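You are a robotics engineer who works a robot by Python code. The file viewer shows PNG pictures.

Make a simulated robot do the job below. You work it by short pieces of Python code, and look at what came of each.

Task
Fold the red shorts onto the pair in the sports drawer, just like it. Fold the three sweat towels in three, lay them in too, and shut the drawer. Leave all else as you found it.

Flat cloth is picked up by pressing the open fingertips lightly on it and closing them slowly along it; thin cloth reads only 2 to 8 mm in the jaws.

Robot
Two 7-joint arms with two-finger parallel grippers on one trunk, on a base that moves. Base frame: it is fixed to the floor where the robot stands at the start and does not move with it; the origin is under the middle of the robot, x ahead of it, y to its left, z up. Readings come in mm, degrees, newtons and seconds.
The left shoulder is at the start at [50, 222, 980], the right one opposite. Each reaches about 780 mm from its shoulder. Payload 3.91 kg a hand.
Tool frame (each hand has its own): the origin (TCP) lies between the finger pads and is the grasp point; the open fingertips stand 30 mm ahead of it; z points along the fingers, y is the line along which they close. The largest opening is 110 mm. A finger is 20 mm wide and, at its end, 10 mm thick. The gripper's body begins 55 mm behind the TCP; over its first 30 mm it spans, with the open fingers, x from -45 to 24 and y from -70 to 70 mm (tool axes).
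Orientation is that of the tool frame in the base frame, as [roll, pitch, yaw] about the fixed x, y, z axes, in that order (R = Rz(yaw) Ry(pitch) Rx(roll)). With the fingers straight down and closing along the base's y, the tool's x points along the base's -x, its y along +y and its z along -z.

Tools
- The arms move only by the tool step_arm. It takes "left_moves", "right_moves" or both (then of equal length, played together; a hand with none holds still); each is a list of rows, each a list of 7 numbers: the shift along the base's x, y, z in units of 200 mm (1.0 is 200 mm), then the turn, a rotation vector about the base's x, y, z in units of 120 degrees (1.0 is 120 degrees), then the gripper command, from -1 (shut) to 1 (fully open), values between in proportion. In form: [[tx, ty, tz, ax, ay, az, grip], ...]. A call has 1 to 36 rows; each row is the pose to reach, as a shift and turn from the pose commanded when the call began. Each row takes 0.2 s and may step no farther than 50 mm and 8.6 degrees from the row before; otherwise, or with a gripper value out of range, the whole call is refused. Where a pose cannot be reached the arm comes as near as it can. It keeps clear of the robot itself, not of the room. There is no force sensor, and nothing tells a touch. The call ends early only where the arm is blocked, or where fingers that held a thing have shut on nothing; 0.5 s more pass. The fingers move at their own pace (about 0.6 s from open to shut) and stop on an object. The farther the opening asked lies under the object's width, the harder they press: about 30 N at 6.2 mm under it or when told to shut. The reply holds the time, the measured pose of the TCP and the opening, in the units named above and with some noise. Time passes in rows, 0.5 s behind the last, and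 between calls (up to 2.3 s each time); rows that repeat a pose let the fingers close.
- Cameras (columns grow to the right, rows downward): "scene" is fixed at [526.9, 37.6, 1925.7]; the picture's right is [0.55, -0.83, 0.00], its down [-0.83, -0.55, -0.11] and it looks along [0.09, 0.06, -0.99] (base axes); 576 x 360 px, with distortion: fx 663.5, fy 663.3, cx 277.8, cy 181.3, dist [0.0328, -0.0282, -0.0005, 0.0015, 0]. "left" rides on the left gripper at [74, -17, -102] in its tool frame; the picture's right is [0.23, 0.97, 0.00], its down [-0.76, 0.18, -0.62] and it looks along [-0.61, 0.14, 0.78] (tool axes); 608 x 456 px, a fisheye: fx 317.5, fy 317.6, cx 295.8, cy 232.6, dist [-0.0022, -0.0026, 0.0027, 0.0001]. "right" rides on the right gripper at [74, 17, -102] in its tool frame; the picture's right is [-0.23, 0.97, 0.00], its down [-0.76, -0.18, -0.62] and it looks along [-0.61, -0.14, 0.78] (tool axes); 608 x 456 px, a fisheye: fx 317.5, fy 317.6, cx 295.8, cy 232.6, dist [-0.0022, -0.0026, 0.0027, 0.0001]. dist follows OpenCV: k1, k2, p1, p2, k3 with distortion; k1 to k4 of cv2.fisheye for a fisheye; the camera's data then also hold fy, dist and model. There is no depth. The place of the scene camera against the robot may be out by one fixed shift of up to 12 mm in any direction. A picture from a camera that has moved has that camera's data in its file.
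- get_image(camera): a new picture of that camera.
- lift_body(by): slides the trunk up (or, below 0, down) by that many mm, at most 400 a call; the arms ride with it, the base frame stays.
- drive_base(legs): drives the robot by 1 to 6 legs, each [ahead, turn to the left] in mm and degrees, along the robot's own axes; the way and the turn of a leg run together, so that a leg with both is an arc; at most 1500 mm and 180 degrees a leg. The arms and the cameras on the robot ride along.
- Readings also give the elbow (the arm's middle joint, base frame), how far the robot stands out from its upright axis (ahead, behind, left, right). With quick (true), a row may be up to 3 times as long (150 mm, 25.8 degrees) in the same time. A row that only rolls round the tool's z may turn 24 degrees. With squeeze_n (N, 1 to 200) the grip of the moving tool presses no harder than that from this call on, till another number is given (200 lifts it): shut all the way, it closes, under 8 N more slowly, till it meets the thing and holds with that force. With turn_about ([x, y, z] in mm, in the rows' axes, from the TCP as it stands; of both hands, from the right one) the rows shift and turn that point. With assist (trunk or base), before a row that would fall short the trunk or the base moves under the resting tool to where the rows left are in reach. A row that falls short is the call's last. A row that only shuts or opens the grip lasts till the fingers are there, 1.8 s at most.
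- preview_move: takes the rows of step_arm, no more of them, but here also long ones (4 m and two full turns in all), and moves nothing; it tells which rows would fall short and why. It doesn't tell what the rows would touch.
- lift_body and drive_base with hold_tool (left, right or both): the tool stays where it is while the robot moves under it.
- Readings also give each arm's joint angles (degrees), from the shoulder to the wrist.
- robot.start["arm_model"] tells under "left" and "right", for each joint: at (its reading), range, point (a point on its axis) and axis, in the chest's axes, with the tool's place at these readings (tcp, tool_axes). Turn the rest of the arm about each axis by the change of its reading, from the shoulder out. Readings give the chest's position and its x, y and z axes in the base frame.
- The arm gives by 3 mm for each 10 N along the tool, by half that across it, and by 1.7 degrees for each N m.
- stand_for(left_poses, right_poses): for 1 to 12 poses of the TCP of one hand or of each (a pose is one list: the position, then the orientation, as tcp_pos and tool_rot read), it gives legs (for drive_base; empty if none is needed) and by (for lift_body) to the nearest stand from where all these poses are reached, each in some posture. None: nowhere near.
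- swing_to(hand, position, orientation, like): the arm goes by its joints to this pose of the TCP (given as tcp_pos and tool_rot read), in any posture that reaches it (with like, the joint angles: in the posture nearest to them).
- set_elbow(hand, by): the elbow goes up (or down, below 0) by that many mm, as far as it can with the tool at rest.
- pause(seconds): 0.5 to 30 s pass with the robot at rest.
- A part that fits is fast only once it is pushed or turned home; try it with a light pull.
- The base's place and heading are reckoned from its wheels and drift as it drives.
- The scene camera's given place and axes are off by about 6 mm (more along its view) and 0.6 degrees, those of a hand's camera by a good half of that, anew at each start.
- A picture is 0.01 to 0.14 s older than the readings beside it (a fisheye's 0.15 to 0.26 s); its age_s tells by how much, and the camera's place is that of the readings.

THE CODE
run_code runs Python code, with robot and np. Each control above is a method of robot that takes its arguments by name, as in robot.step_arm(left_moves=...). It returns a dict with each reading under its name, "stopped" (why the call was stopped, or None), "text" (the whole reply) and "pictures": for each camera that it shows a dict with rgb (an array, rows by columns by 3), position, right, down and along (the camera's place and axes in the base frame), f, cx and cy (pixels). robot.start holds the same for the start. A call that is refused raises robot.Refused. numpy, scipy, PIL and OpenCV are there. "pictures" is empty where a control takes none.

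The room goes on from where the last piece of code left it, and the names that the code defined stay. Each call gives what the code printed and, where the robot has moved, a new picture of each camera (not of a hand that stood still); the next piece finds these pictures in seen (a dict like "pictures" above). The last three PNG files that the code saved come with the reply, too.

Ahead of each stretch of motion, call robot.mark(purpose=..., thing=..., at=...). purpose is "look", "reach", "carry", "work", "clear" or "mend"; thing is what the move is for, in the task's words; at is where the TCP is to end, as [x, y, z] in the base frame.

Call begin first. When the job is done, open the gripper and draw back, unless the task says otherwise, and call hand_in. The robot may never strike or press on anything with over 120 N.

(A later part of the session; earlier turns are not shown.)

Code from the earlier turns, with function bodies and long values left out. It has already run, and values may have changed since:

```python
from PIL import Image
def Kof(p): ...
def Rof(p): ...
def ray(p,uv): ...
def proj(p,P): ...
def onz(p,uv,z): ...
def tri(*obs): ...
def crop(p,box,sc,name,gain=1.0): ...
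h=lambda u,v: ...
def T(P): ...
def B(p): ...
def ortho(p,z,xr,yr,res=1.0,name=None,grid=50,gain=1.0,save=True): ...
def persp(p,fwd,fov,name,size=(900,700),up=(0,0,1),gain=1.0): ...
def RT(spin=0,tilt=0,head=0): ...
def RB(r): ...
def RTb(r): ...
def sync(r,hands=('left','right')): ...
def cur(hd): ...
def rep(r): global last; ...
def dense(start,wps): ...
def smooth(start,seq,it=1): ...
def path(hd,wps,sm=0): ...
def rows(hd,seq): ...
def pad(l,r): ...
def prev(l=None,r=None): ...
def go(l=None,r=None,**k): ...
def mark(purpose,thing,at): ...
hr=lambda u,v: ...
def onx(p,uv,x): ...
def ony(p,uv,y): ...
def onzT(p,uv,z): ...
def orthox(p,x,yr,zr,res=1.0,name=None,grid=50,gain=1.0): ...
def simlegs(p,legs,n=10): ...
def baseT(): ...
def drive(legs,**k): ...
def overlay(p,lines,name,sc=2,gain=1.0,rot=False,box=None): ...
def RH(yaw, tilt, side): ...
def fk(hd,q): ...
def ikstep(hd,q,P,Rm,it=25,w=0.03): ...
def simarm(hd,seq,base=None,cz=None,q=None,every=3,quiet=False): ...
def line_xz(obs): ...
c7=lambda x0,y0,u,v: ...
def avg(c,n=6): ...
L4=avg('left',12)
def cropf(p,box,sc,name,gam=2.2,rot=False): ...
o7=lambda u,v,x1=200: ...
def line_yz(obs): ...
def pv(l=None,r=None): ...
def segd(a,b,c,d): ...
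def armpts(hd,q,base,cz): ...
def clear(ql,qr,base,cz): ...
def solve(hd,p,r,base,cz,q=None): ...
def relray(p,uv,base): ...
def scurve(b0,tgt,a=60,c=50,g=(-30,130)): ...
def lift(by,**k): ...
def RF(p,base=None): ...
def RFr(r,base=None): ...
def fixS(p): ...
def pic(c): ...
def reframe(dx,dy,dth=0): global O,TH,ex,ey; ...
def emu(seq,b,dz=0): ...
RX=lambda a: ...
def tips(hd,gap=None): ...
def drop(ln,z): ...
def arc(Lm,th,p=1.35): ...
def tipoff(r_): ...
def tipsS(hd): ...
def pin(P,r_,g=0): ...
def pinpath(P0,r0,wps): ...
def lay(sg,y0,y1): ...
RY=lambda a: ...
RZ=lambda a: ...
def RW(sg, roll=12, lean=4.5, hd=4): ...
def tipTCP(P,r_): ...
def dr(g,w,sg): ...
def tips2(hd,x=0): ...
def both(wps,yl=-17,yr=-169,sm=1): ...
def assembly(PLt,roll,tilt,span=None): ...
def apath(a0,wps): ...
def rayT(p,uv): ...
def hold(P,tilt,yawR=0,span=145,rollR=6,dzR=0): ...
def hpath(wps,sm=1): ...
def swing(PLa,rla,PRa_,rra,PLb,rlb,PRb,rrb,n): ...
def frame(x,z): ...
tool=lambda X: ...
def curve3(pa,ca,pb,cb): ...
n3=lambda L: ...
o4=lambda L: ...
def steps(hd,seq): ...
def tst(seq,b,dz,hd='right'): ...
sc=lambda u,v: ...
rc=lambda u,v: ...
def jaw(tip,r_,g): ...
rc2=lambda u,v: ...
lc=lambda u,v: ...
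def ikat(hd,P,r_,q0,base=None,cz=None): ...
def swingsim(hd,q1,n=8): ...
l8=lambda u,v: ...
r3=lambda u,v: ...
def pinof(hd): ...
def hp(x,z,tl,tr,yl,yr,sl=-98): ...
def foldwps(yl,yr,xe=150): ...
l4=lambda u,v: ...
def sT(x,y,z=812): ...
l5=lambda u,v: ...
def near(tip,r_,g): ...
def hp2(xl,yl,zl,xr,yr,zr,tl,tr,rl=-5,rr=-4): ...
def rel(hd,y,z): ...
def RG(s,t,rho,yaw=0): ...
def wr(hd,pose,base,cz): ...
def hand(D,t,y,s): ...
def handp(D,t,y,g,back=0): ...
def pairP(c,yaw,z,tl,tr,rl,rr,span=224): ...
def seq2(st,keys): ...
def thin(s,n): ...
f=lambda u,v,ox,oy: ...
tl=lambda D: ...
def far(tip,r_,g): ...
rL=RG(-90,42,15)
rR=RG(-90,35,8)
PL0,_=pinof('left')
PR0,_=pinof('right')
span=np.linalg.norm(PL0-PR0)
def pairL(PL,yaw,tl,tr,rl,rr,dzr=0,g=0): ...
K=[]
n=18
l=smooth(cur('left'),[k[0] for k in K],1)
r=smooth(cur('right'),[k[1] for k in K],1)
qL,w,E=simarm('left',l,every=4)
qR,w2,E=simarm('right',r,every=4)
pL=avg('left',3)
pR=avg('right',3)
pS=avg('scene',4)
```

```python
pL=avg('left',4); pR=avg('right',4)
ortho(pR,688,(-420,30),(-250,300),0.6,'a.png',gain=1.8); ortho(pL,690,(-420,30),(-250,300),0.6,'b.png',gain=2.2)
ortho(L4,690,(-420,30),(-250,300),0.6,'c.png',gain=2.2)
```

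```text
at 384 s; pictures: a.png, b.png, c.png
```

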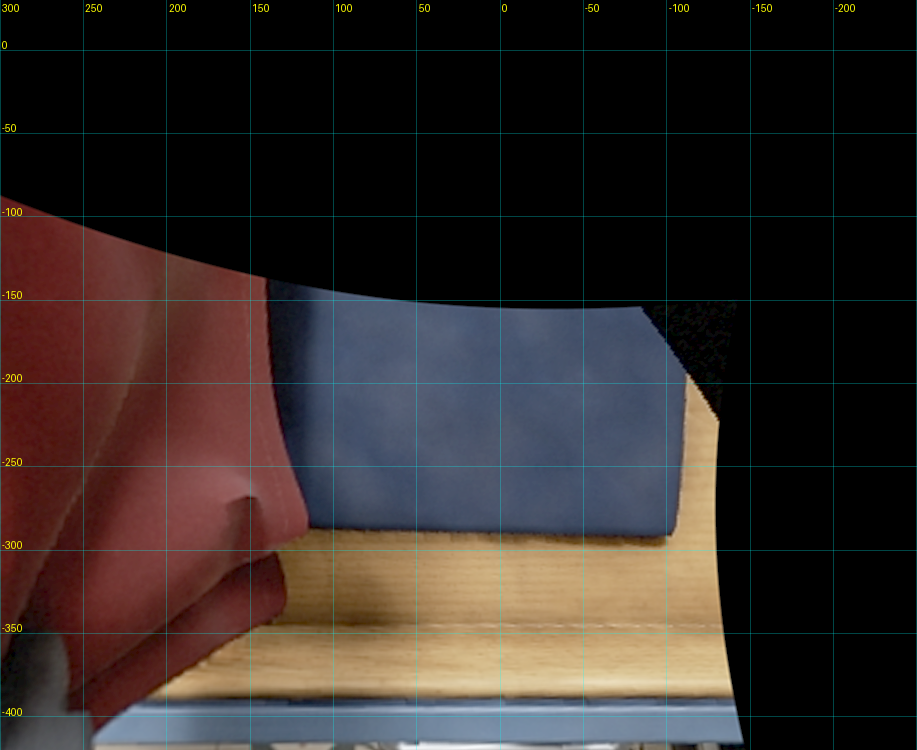

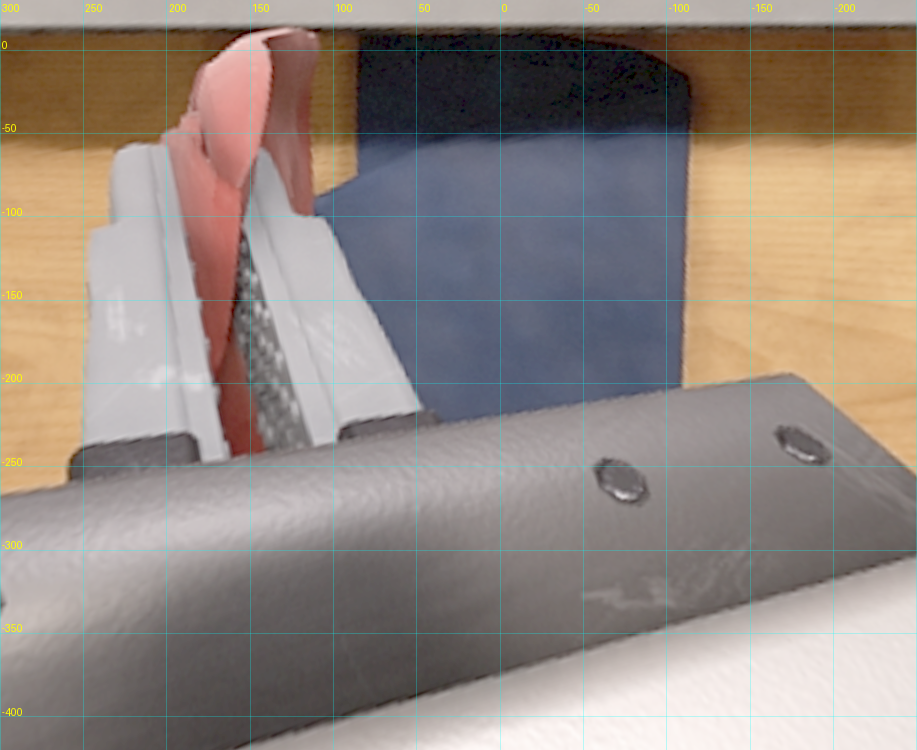

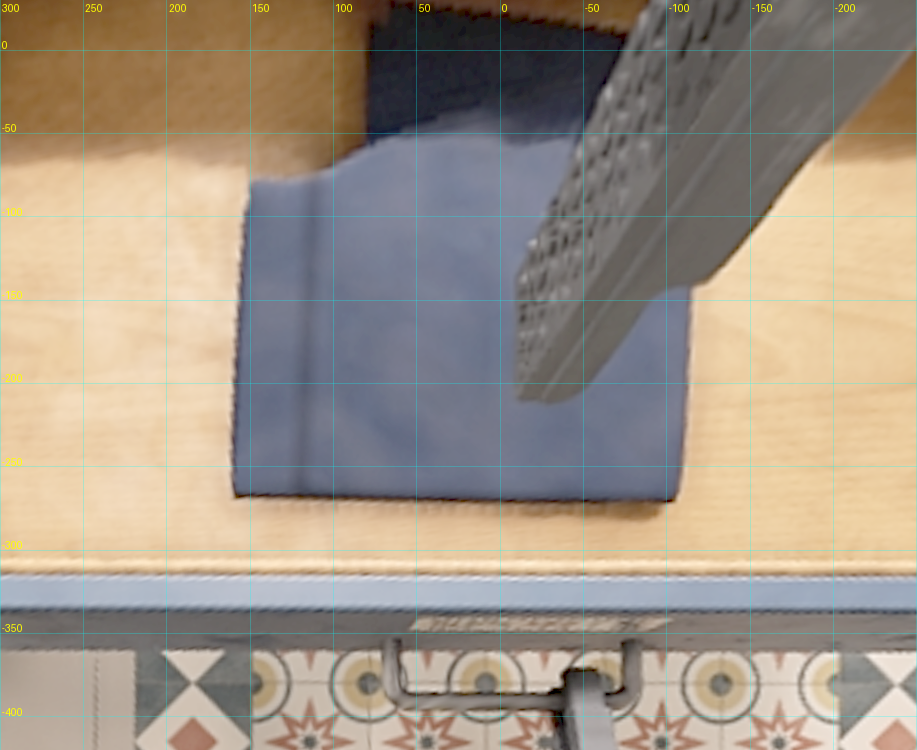

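```python
pS=avg('scene',4); pL=avg('left',4); pR=avg('right',4)
print(T(pL['position']),T(pR['position']),T(pS['position']))
LNs=[[(-10,y,827),(-280,y,827)] for y in(100,125,150)]
LNw=[[(-110,y,742),(-306,y,742)] for y in(100,125,150,175)]
overlay(pL,LNs,'a.png',4,1.8,box=(220,80,460,320))
overlay(pR,LNs+LNw,'b.png',3,1.8,box=(160,0,480,300))
overlay(pS,LNs+LNw,'c.png',6,1.6,box=(130,230,290,360))
```

```text
[ -41.97005807   96.10809454 1115.7       ] [-229.49915424   44.38761416 1087.        ] [  23.63887333   12.31882127 1925.7       ]
at 384 s; pictures: a.png, b.png, c.png
```

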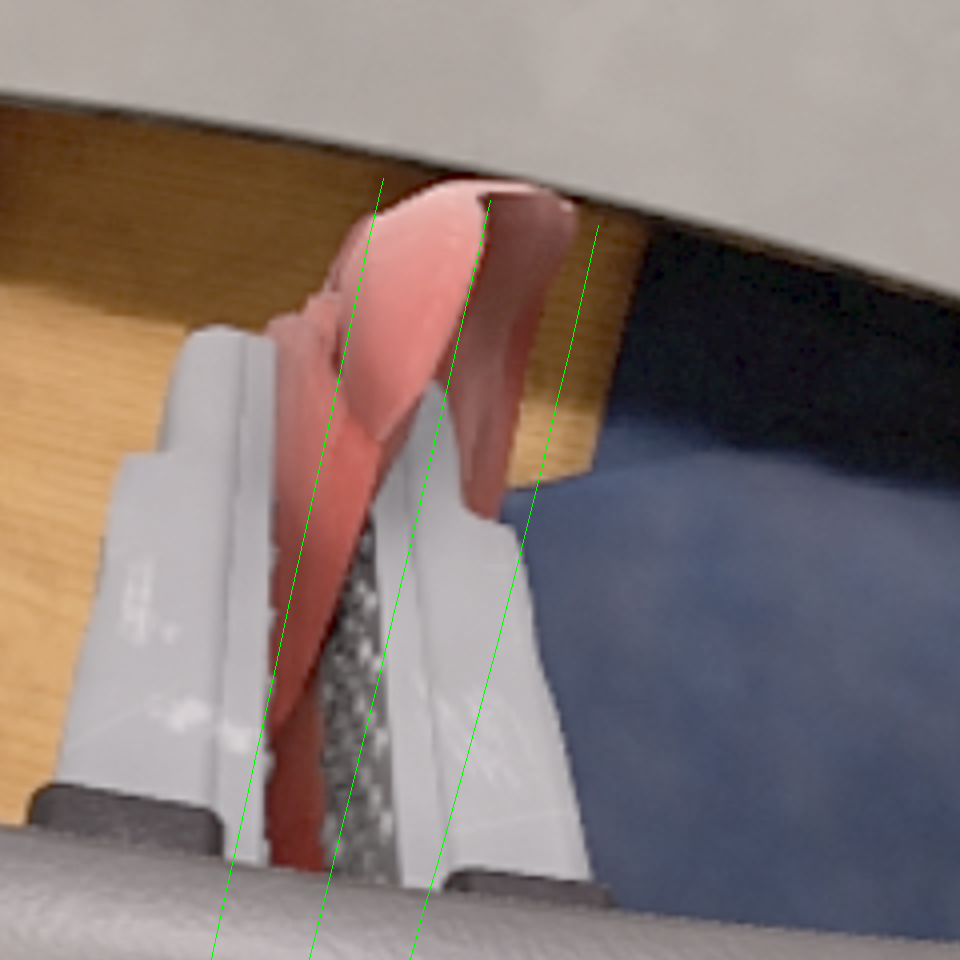

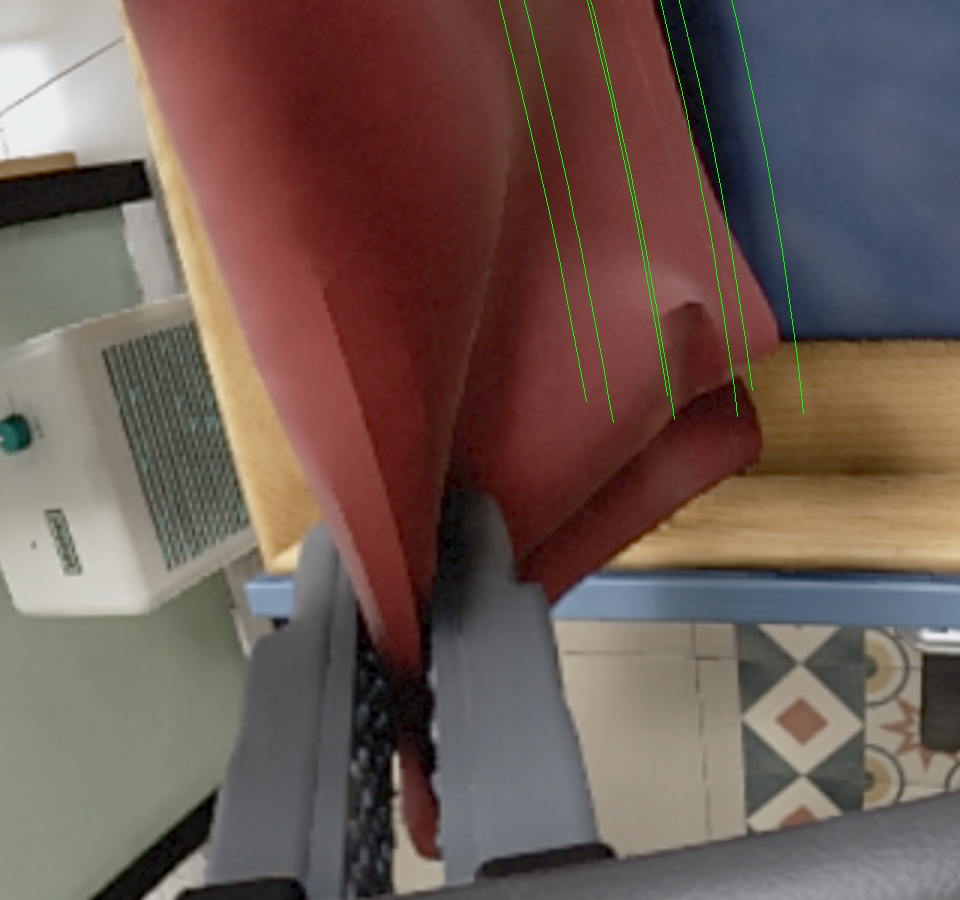

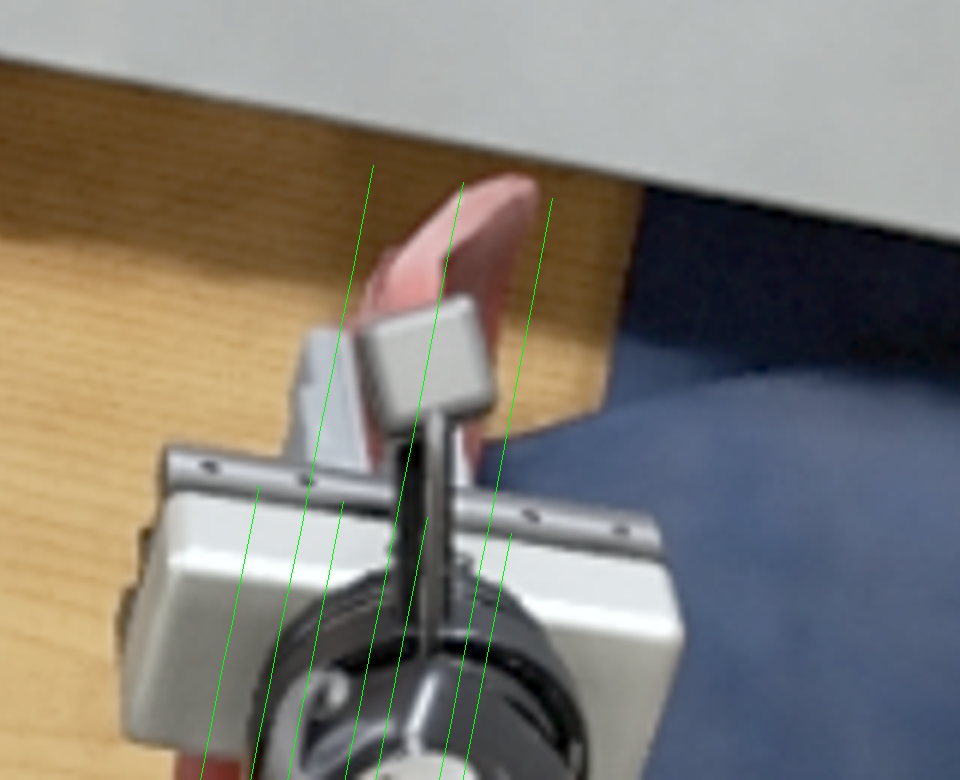

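```python
def layK(y0,trmax):
    K=[]
    for y,z,tl_,tr_ in [(131,970,-20,-31),(144,966,-24,-36),(161,960,-29,-42),(y0-18,953,-33,-47),(y0-5,946,-36,trmax+1),(y0,939,-38,trmax)]:
        K.append(pairL((-56+(y-131)/(y0-131)*8,y,z),-90,tl_,tr_,24,12))
    for y,z in zip(np.linspace(y0,52,9)[1:],np.linspace(934,820,9)[1:]):
        s=(y0-y)/(y0-52); K.append(pairL((-48+2*s,y,z),-90,-38+4*s,trmax+(-38-trmax)*s,24+2*s,12+2*s))
    return K
for y0,tm in((195,-50),(203,-52),(210,-55)):
    K=layK(y0,tm); l=[k[0] for k in K]; r=[k[1] for k in K]
    print(y0,steps('left',l),steps('right',r),pv(l,r)); q,w,E=simarm('right',r[:6],quiet=True); print(q.round(0),w)
```

```text
195 (np.float64(26.1), np.float64(5.0)) (np.float64(25.6), np.float64(6.0)) every row is in reach
[  99.  -18. -105.   71.  -96.   27.  106.] 5.634228441460346e-13
203 (np.float64(26.8), np.float64(5.0)) (np.float64(26.2), np.float64(6.0)) every row is in reach
[  97.  -18. -105.   70.  -98.   26.  107.] 4.456399477712446e-13
210 (np.float64(30.8), np.float64(5.0)) (np.float64(30.8), np.float64(7.0)) every row is in reach
[  96.  -19. -105.   70. -102.   23.  110.] 4.161453362432464e-13
at 384 s; pictures: scene
```

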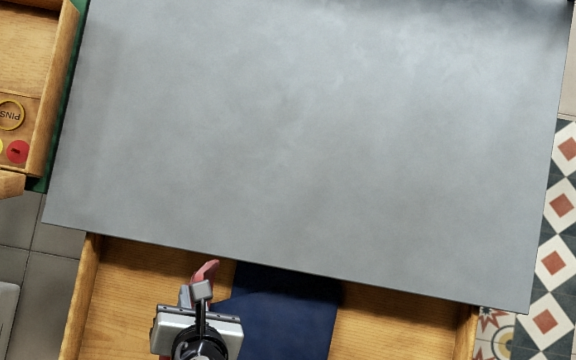

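```python
K=layK(203,-52); l=[k[0] for k in K]; r=[k[1] for k in K]
mark('carry','red shorts',l[-1][0])
o=go(l,r)
pL=avg('left',3); pR=avg('right',3); pS=avg('scene',4)
cropf(pL,(0,0,608,456),2,'a.png',1.8); cropf(pR,(0,0,608,456),2,'b.png',1.8); ortho(pS,700,(-200,30),(-150,300),0.45,'c.png',gain=1.8)
```

```text
t 387.1 stopped None
  left T [-57.9  38.2 837.9] cmd [-57.4  38.9 839.4] gap 7.6 q [82.1, 13.5, -101.6, 62.9, 47.4, -85.0, -130.0] elb [-334.  141. 1055.]
  right T [-270.2   36.6  839.6] cmd [-270.5   36.5  839.9] gap 7.6 q [100.7, -3.9, -123.5, 93.6, -119.6, 22.8, 128.8] elb [-331. -318. 1144.]
  base T [-675. -134.] 0.2 chest z 1099.9 out [660.0, 290.0, 340.0, 290.0]
at 387 s; pictures: scene, right, left, a.png, b.png, c.png
```

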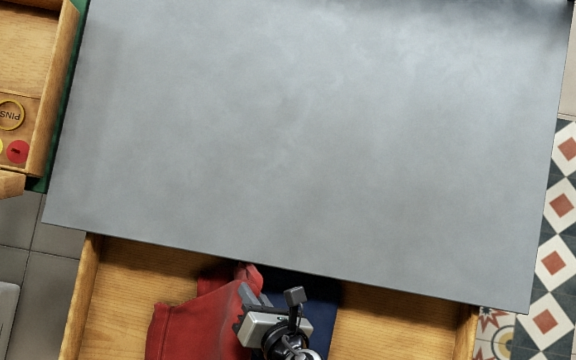

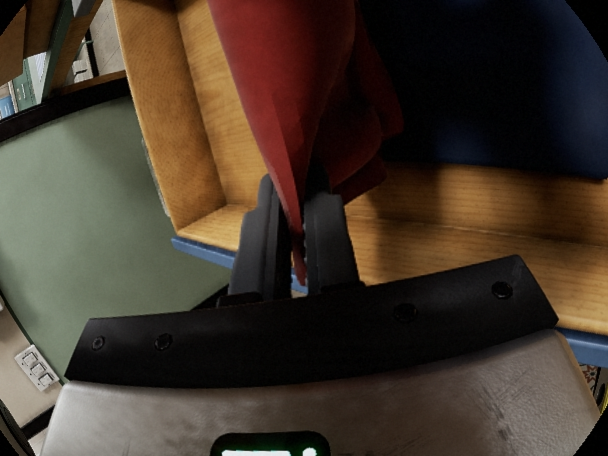

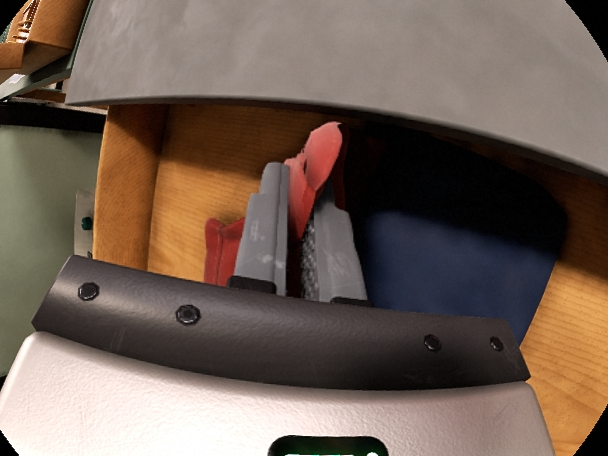

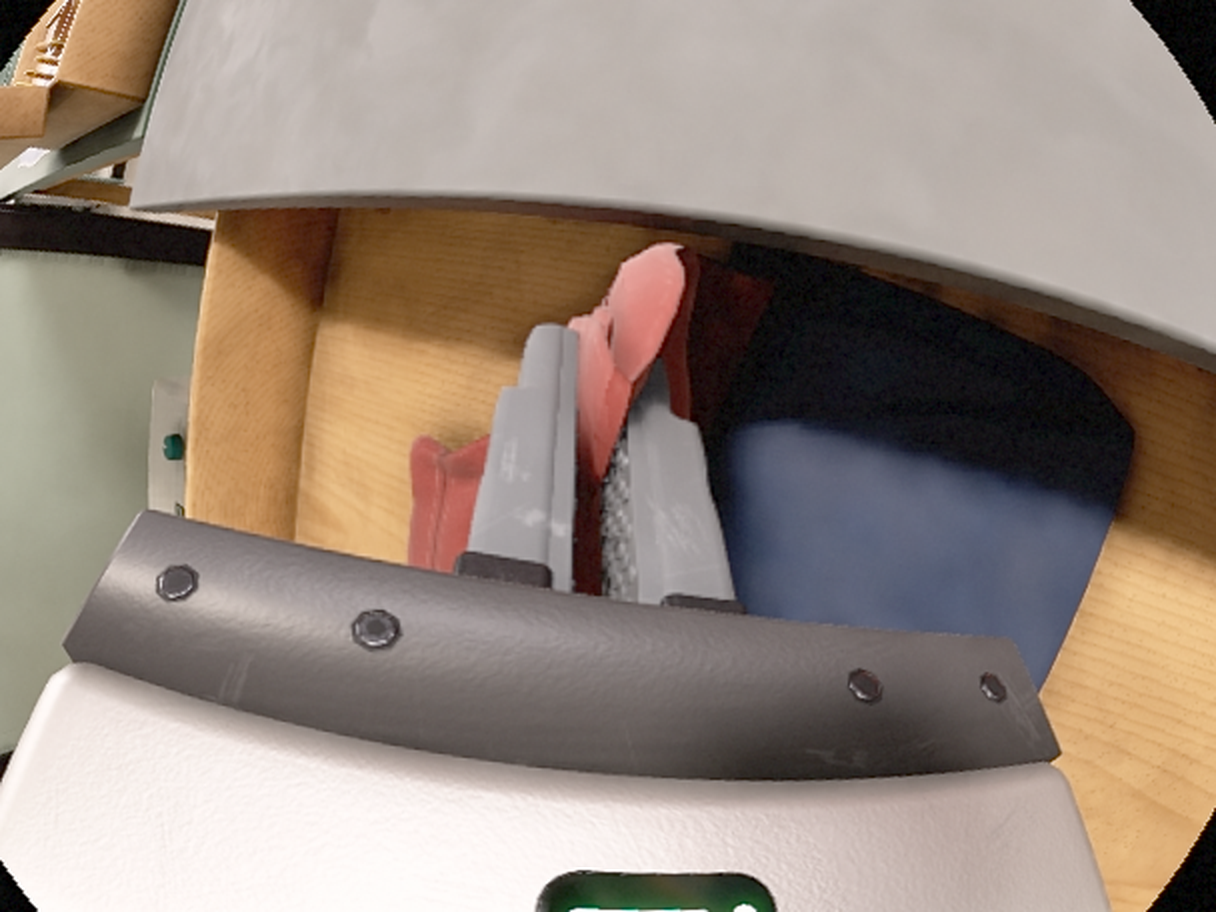

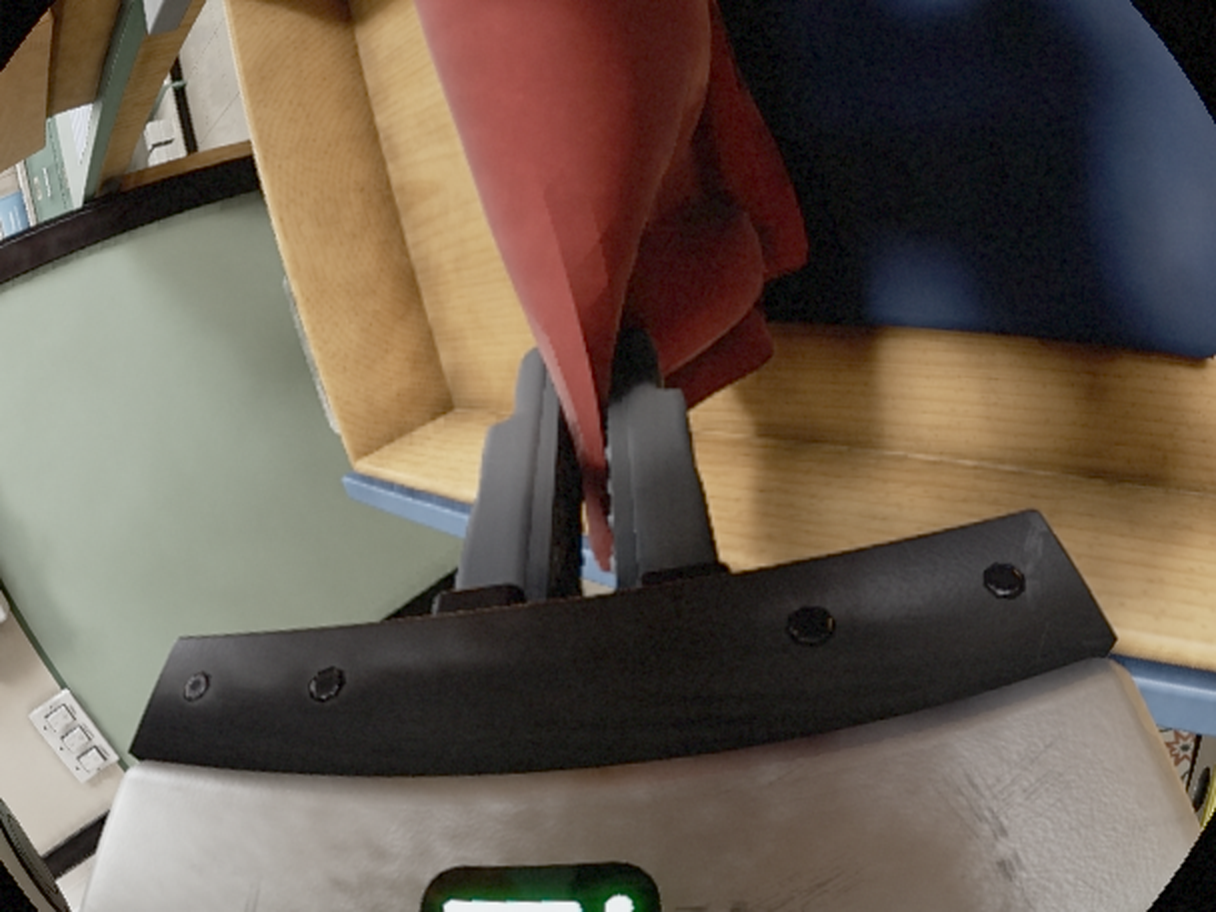

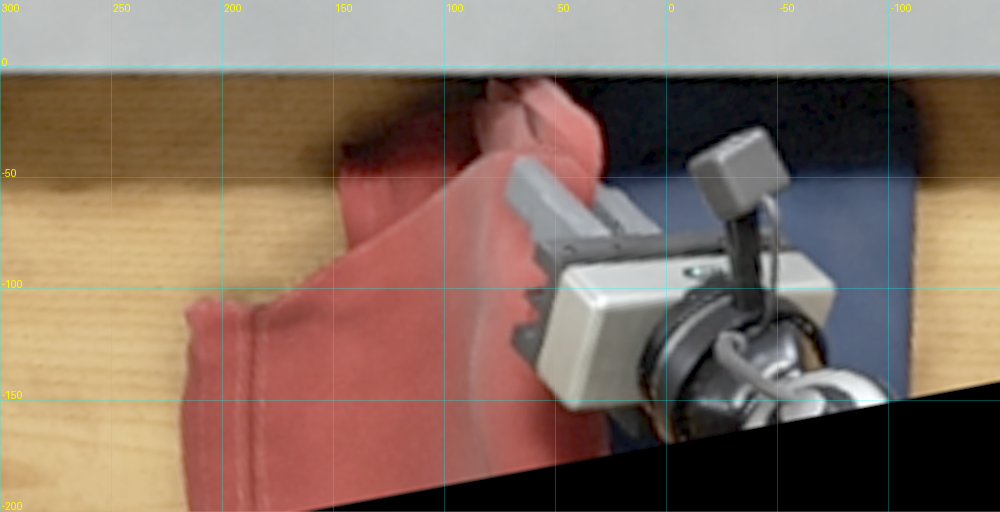

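```python
pL=avg('left',10); pR=avg('right',10)
cropf(pL,(280,90,440,250),6,'a.png',2.8); cropf(pR,(290,0,450,220),5,'b.png',2.6)
a=ortho(pR,694,(-330,-120),(-20,200),0.4,'c1.png',gain=2.6); b_=ortho(pL,694,(-180,30),(-20,200),0.4,'c2.png',gain=2.8)
Image.fromarray(np.hstack([np.array(Image.open('c1.png')),np.array(Image.open('c2.png'))])).save('c.png')
print(T(pL['position']),T(pR['position']))
```

```text
[-35.05057512 -17.90195219 950.1       ] [-222.20819113  -48.10239533  920.9       ]
at 387 s; pictures: c1.png, c2.png, c.png
```

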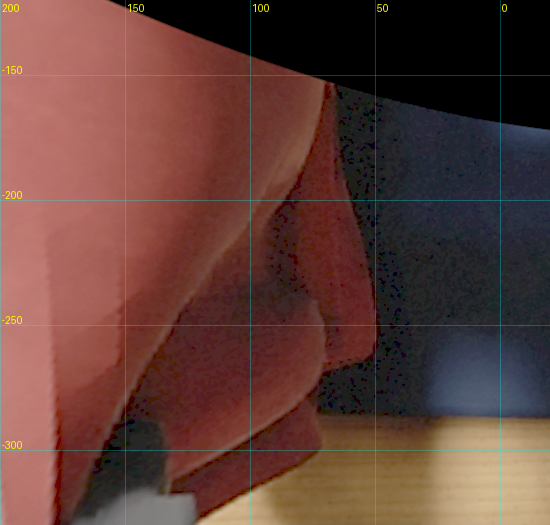

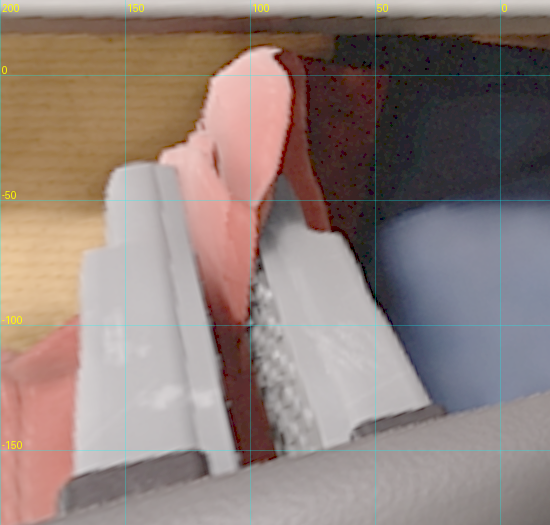

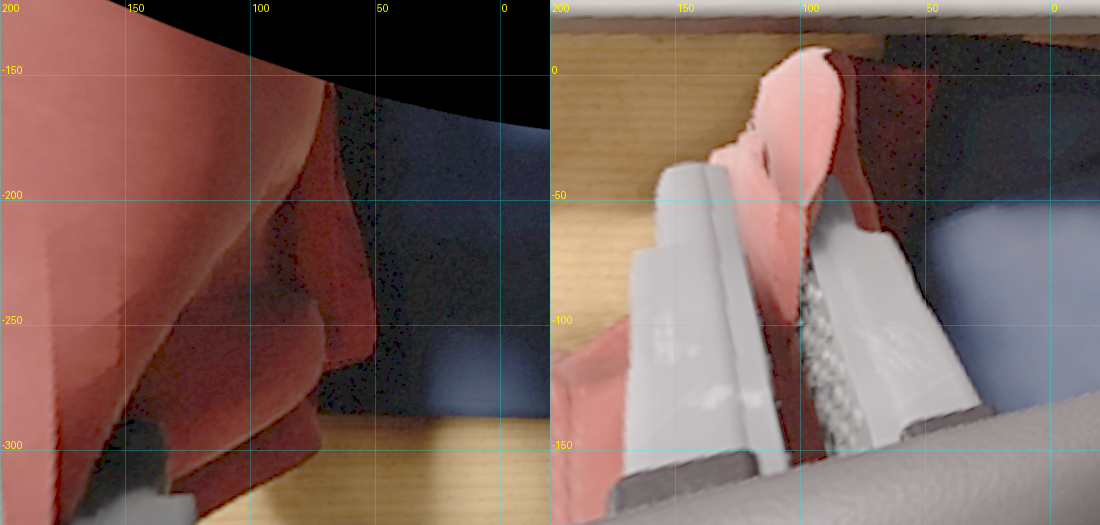

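```python
K=[pairL((-46,y,z),-90,tl_,tr_,26,14) for y,z,tl_,tr_ in [(56,838,-34,-38),(70,852,-35,-39),(92,857,-36,-41),(108,853,-37,-42),(110,845,-37,-42),(100,840,-37,-42),(82,838,-37,-41),(64,836,-36,-40),(47,833,-35,-39),(33,827,-34,-38),(22,817,-34,-37)]]
l=[k[0] for k in K]; r=[k[1] for k in K]
print(steps('left',l),steps('right',r),pv(l,r))
mark('mend','red shorts',l[-1][0])
o=go(l,r)
pL=avg('left',8); pR=avg('right',8); pS=avg('scene',4)
cropf(pL,(180,90,460,300),4,'a.png',2.8); cropf(pR,(240,0,480,220),4,'b.png',2.6); ortho(pS,700,(-200,30),(-150,300),0.45,'c.png',gain=1.8)
```

```text
(np.float64(22.2), np.float64(1.0)) (np.float64(21.8), np.float64(2.0)) every row is in reach
t 390.1 stopped None
  left T [-57.8   8.3 834.4] cmd [-57.4   8.9 836.4] gap 7.6 q [80.8, 8.6, -100.5, 58.7, 46.7, -85.7, -129.9] elb [-332.  116. 1050.]
  right T [-270.4    7.   836.6] cmd [-270.5    6.8  837.1] gap 7.6 q [99.7, 1.7, -123.0, 98.3, -122.4, 24.8, 127.3] elb [-328. -346. 1141.]
  base T [-675. -134.] 0.2 chest z 1101.1 out [660.0, 290.0, 320.0, 290.0]
at 390 s; pictures: scene, right, left, a.png, b.png, c.png
```

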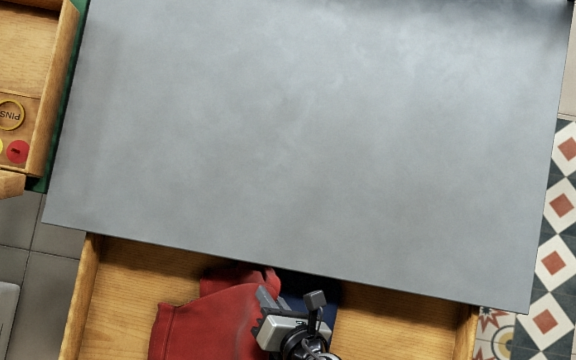

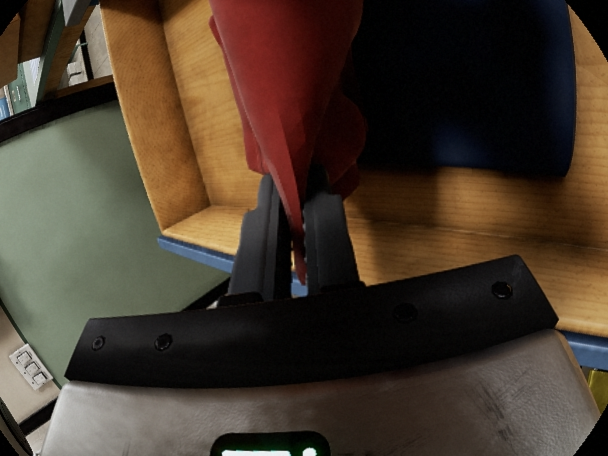

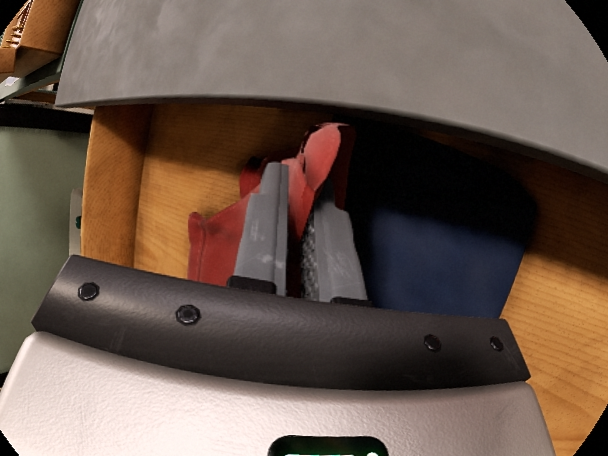

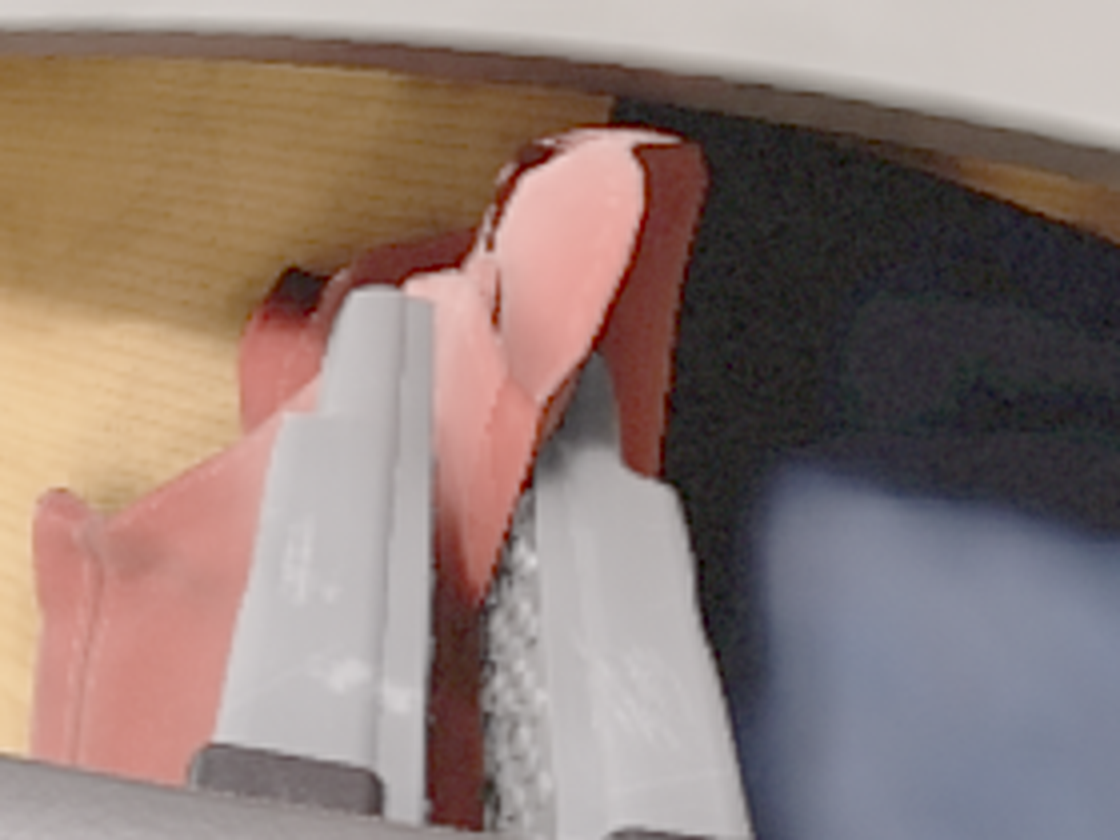

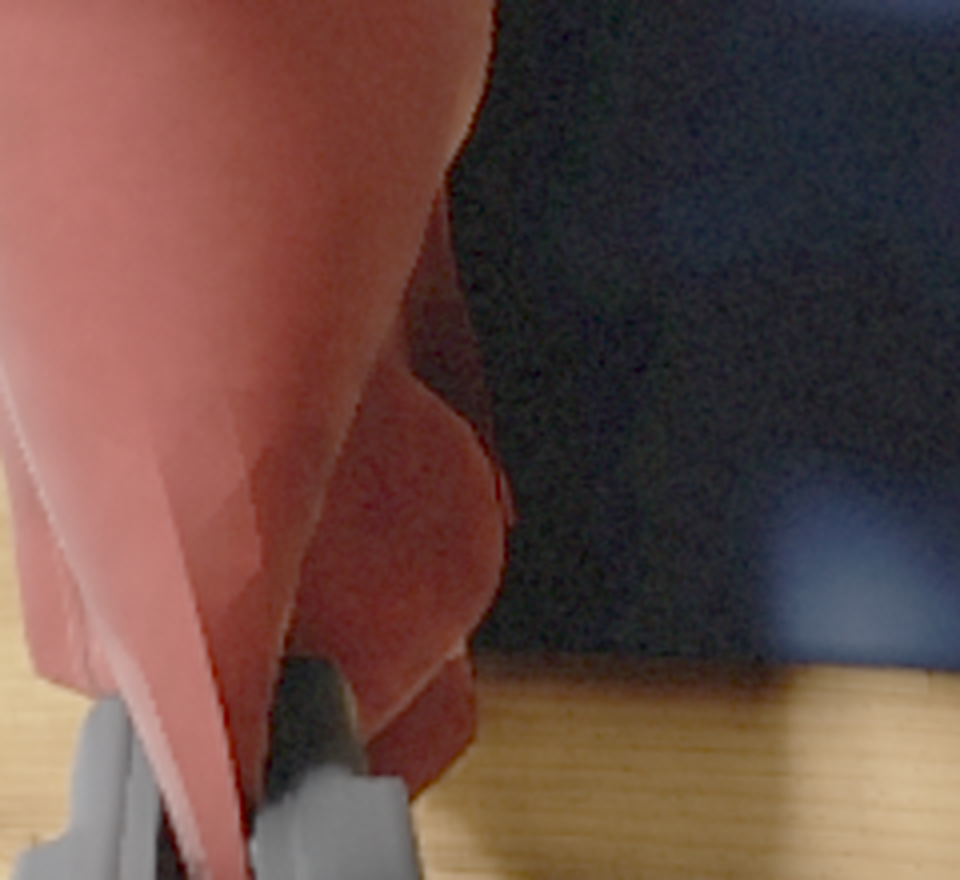

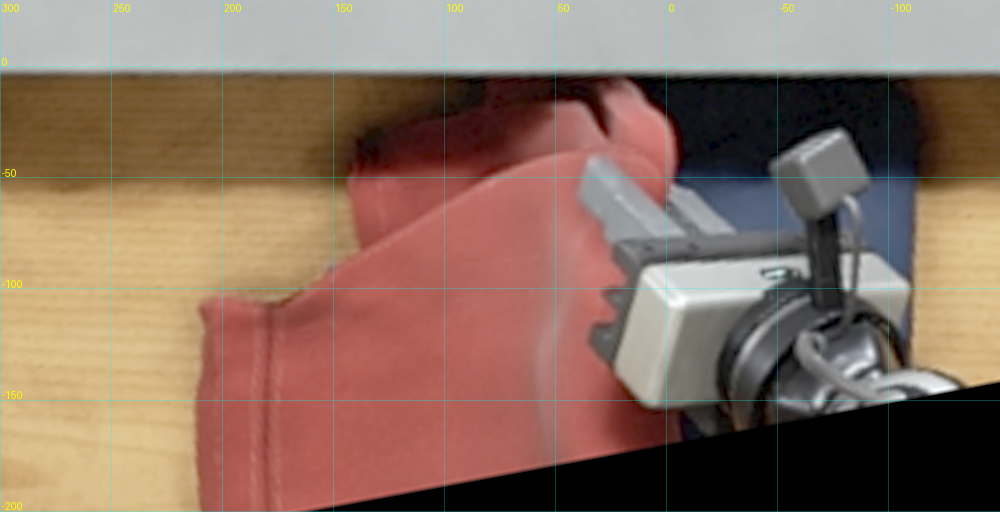

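```python
K=[pairL((x,y,z),-90,tl_,tr_,rl_,rr_) for x,y,z,tl_,tr_,rl_,rr_ in [(-45,6,807,-33,-36,26.5,14),(-44,-13,793,-31,-35,27,14.5),(-42,-31,777,-29,-34,28,15),(-41,-47,760,-27,-33,29,15.5),(-40,-61,743,-26,-32,30,16),(-39,-73,728,-25,-31,31,16),(-39,-81,717,-24,-30,32,16),(-39,-84,714,-24,-30,32,16)]]
l=[k[0] for k in K]; r=[k[1] for k in K]
print(steps('left',l),steps('right',r),pv(l,r)); print(simarm('left',l,quiet=True)[:2])
mark('carry','red shorts',l[-1][0])
if 'every row' in pv(l,r):
    o=go(l,r)
    pL=avg('left',6); pR=avg('right',6); pS=avg('scene',4)
    cropf(pL,(0,0,608,456),2,'a.png',2.4); cropf(pR,(0,0,608,456),2,'b.png',2.4); ortho(pS,700,(-200,30),(-200,250),0.45,'c.png',gain=1.8)
```

```text
(np.float64(23.4), np.float64(2.2)) (np.float64(23.7), np.float64(1.1)) every row is in reach
(array([  66.51768903,  -11.21737381,  -95.48042383,   29.35479995,
         36.49422212,  -66.04410786, -126.93862931]), np.float64(3.6897235267871146e-13))
t 392.4 stopped None
  left T [-53.9 -92.7 734.1] cmd [-52.8 -93.  734.1] gap 7.9 q [67.8, -11.4, -100.7, 29.8, 40.8, -65.9, -125.0] elb [-359.   12.  989.]
  right T [-264.1  -95.9  735.4] cmd [-264.4  -96.5  735.6] gap 7.9 q [84.0, 16.7, -124.9, 100.1, -138.3, 29.0, 120.1] elb [-336. -423. 1060.]
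  base T [-675. -134.] 0.2 chest z 1101.0 out [640.0, 290.0, 290.0, 360.0]
at 393 s; pictures: scene, right, left, a.png, b.png, c.png
```

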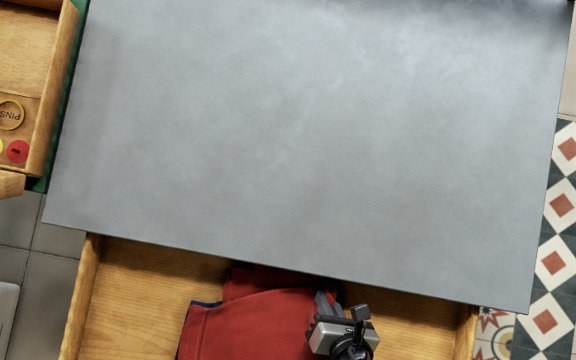

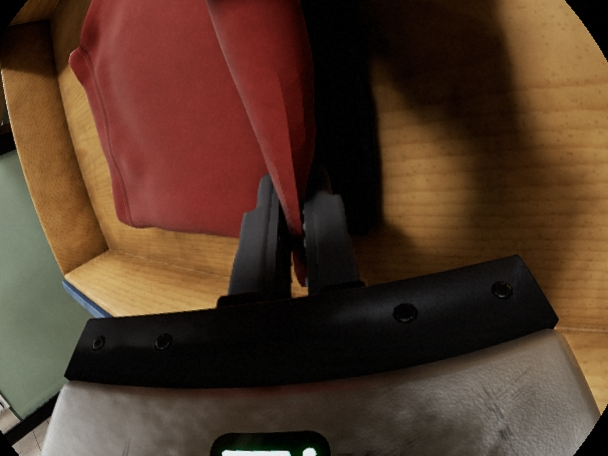

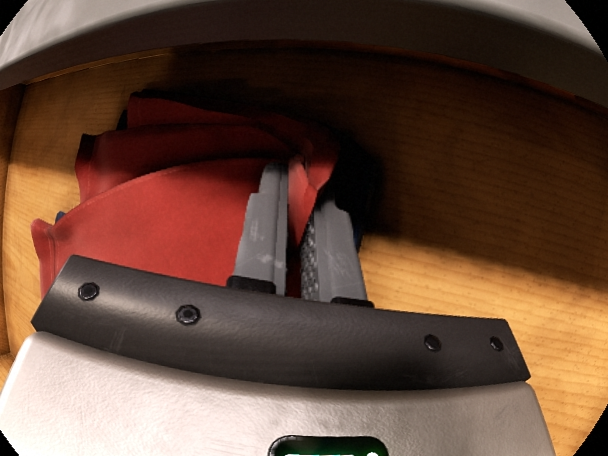

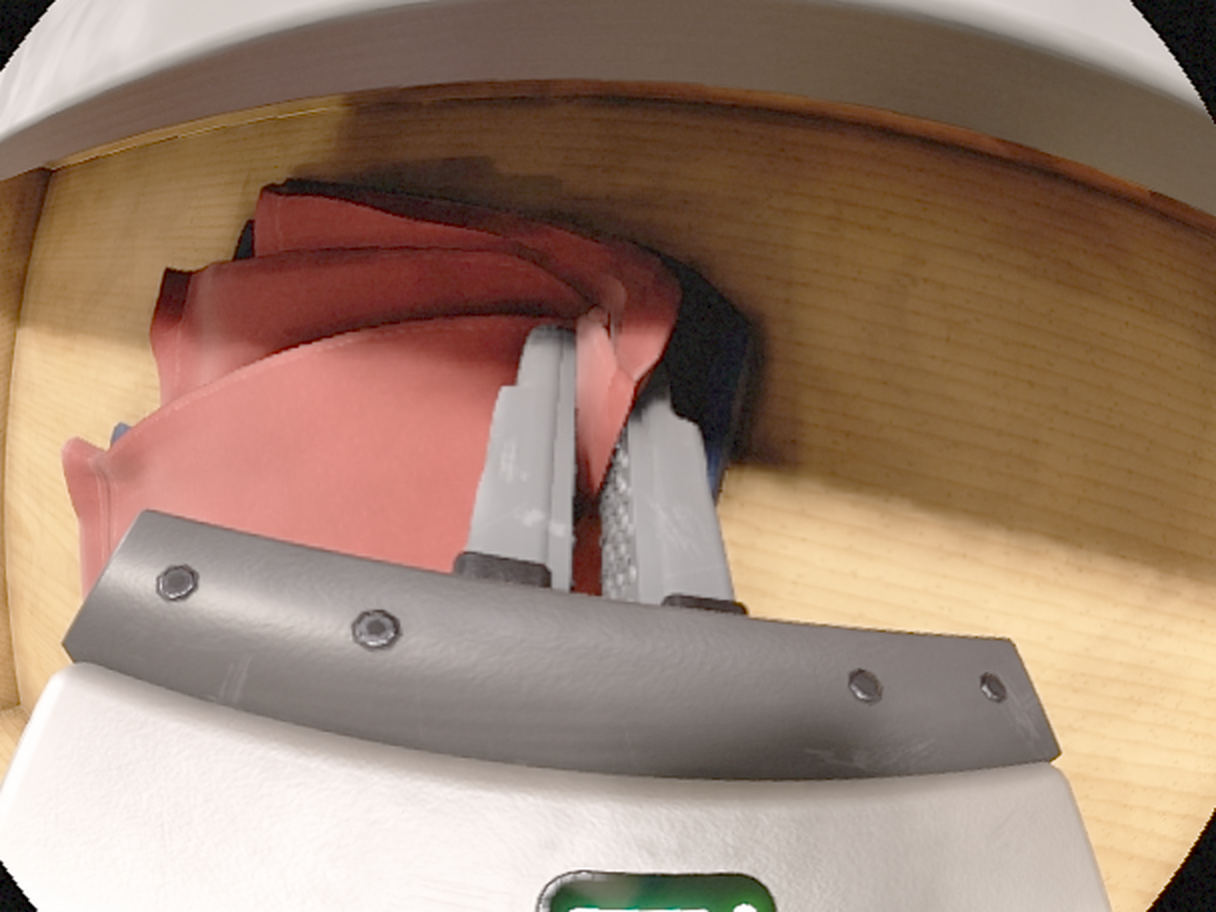

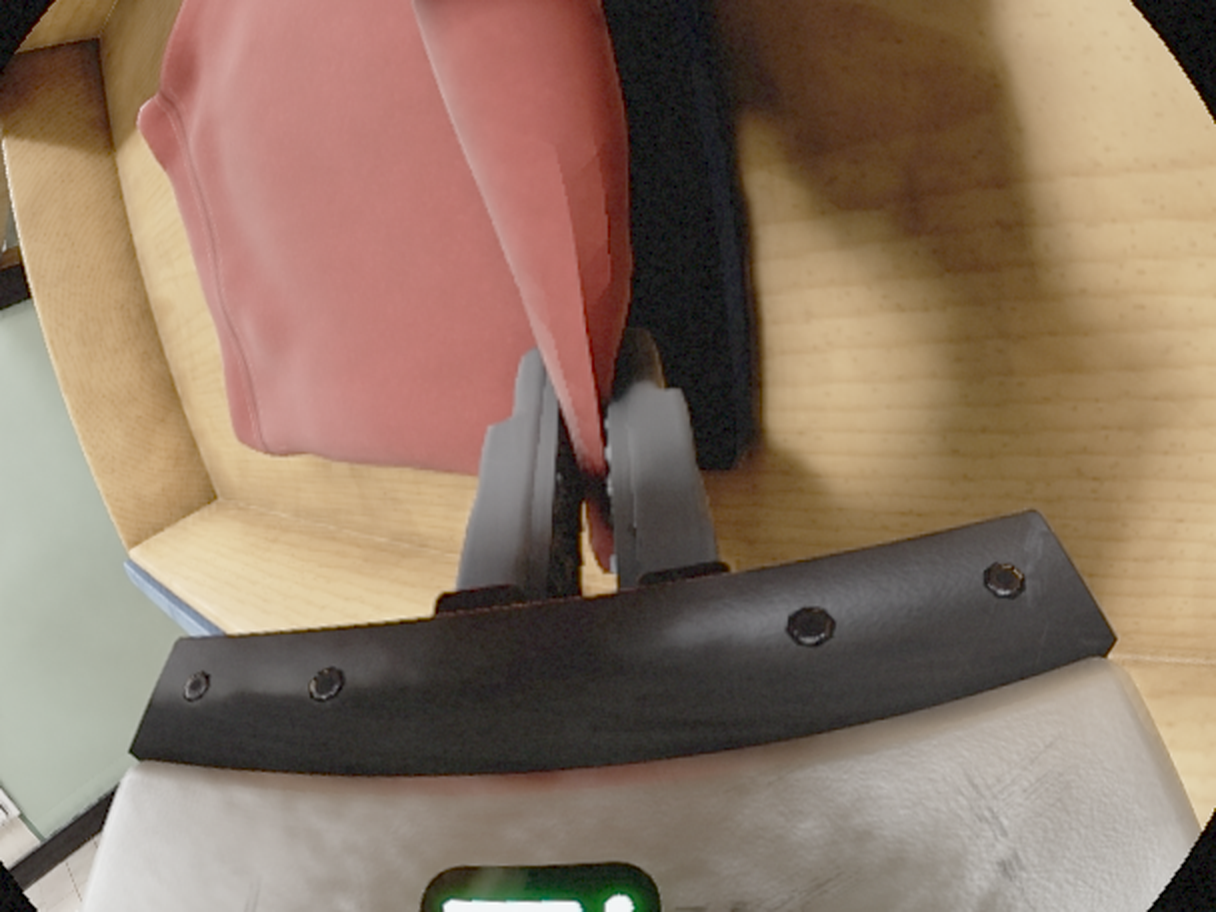

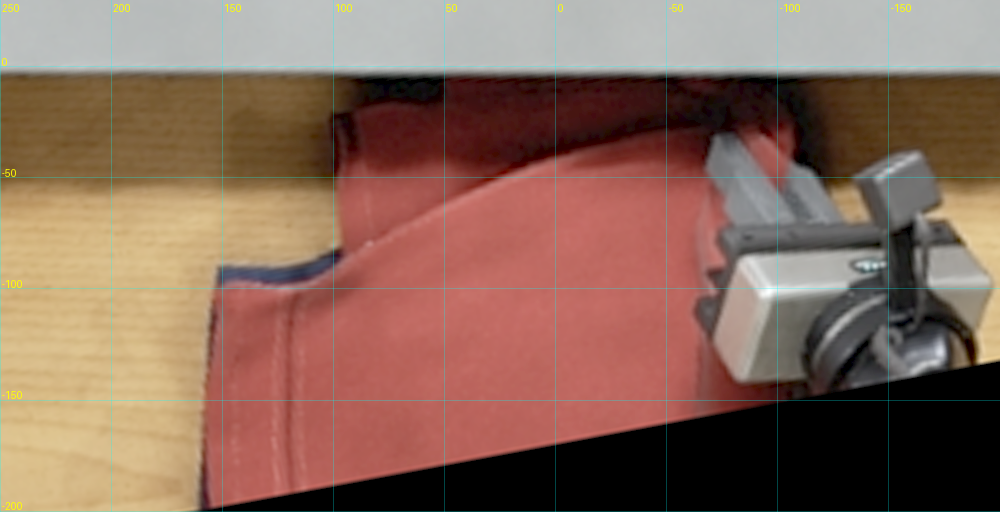

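```python
def pr(xl,xr,y,z,tl_,tr_,rl_,rr_,g): return pin((xl,y,z),RG(-90,tl_,rl_,-90),g),pin((xr,y,z),RG(-90,tr_,rr_,-90),g)
K=[pr(-39,-257,-86,716,-24,-30,32,16,16),pr(-40,-258,-92,719,-24,-30,32,16,26),pr(-43,-260,-103,727,-24,-30,31,16,30),pr(-50,-266,-117,742,-22,-28,30,16,30),pr(-60,-274,-130,765,-18,-24,28,15,30),pr(-72,-284,-138,798,-12,-18,26,13,30),pr(-86,-296,-140,835,-6,-12,24,11,30)]
l=[k[0] for k in K]; r=[k[1] for k in K]
print(steps('left',l),steps('right',r),pv(l,r)); print(simarm('left',l,quiet=True)[:2])
mark('clear','red shorts',l[-1][0])
if 'every row' in pv(l,r):
    o=go(l,r)
    pL=avg('left',6); pR=avg('right',6); pS=avg('scene',4)
    cropf(pL,(0,0,608,456),2,'a.png',2.0); cropf(pR,(0,0,608,456),2,'b.png',2.0); ortho(pS,700,(-200,30),(-200,250),0.45,'c.png',gain=1.8)
```

```text
(np.float64(40.0), np.float64(6.3)) (np.float64(39.5), np.float64(6.3)) every row is in reach
(array([  77.32482449,    1.77145362,  -83.34794111,   62.73857213,
         52.11285317,  -82.77524616, -119.63184274]), np.float64(8.286491594758147e-13))
t 394.7 stopped None
  left T [ -96.6 -141.9  858. ] cmd [ -96.6 -142.5  858.6] gap 29.9 q [79.6, 2.0, -87.4, 63.0, 55.6, -81.2, -117.6] elb [-331.   81. 1048.]
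  right T [-300.9 -146.   859.8] cmd [-301.  -145.3  860. ] gap 29.9 q [109.1, 19.1, -121.5, 117.6, -99.6, 49.4, 101.9] elb [-349. -435. 1184.]
  base T [-675. -134.] 0.2 chest z 1100.7 out [620.0, 290.0, 290.0, 370.0]
at 395 s; pictures: scene, right, left, a.png, b.png, c.png
```

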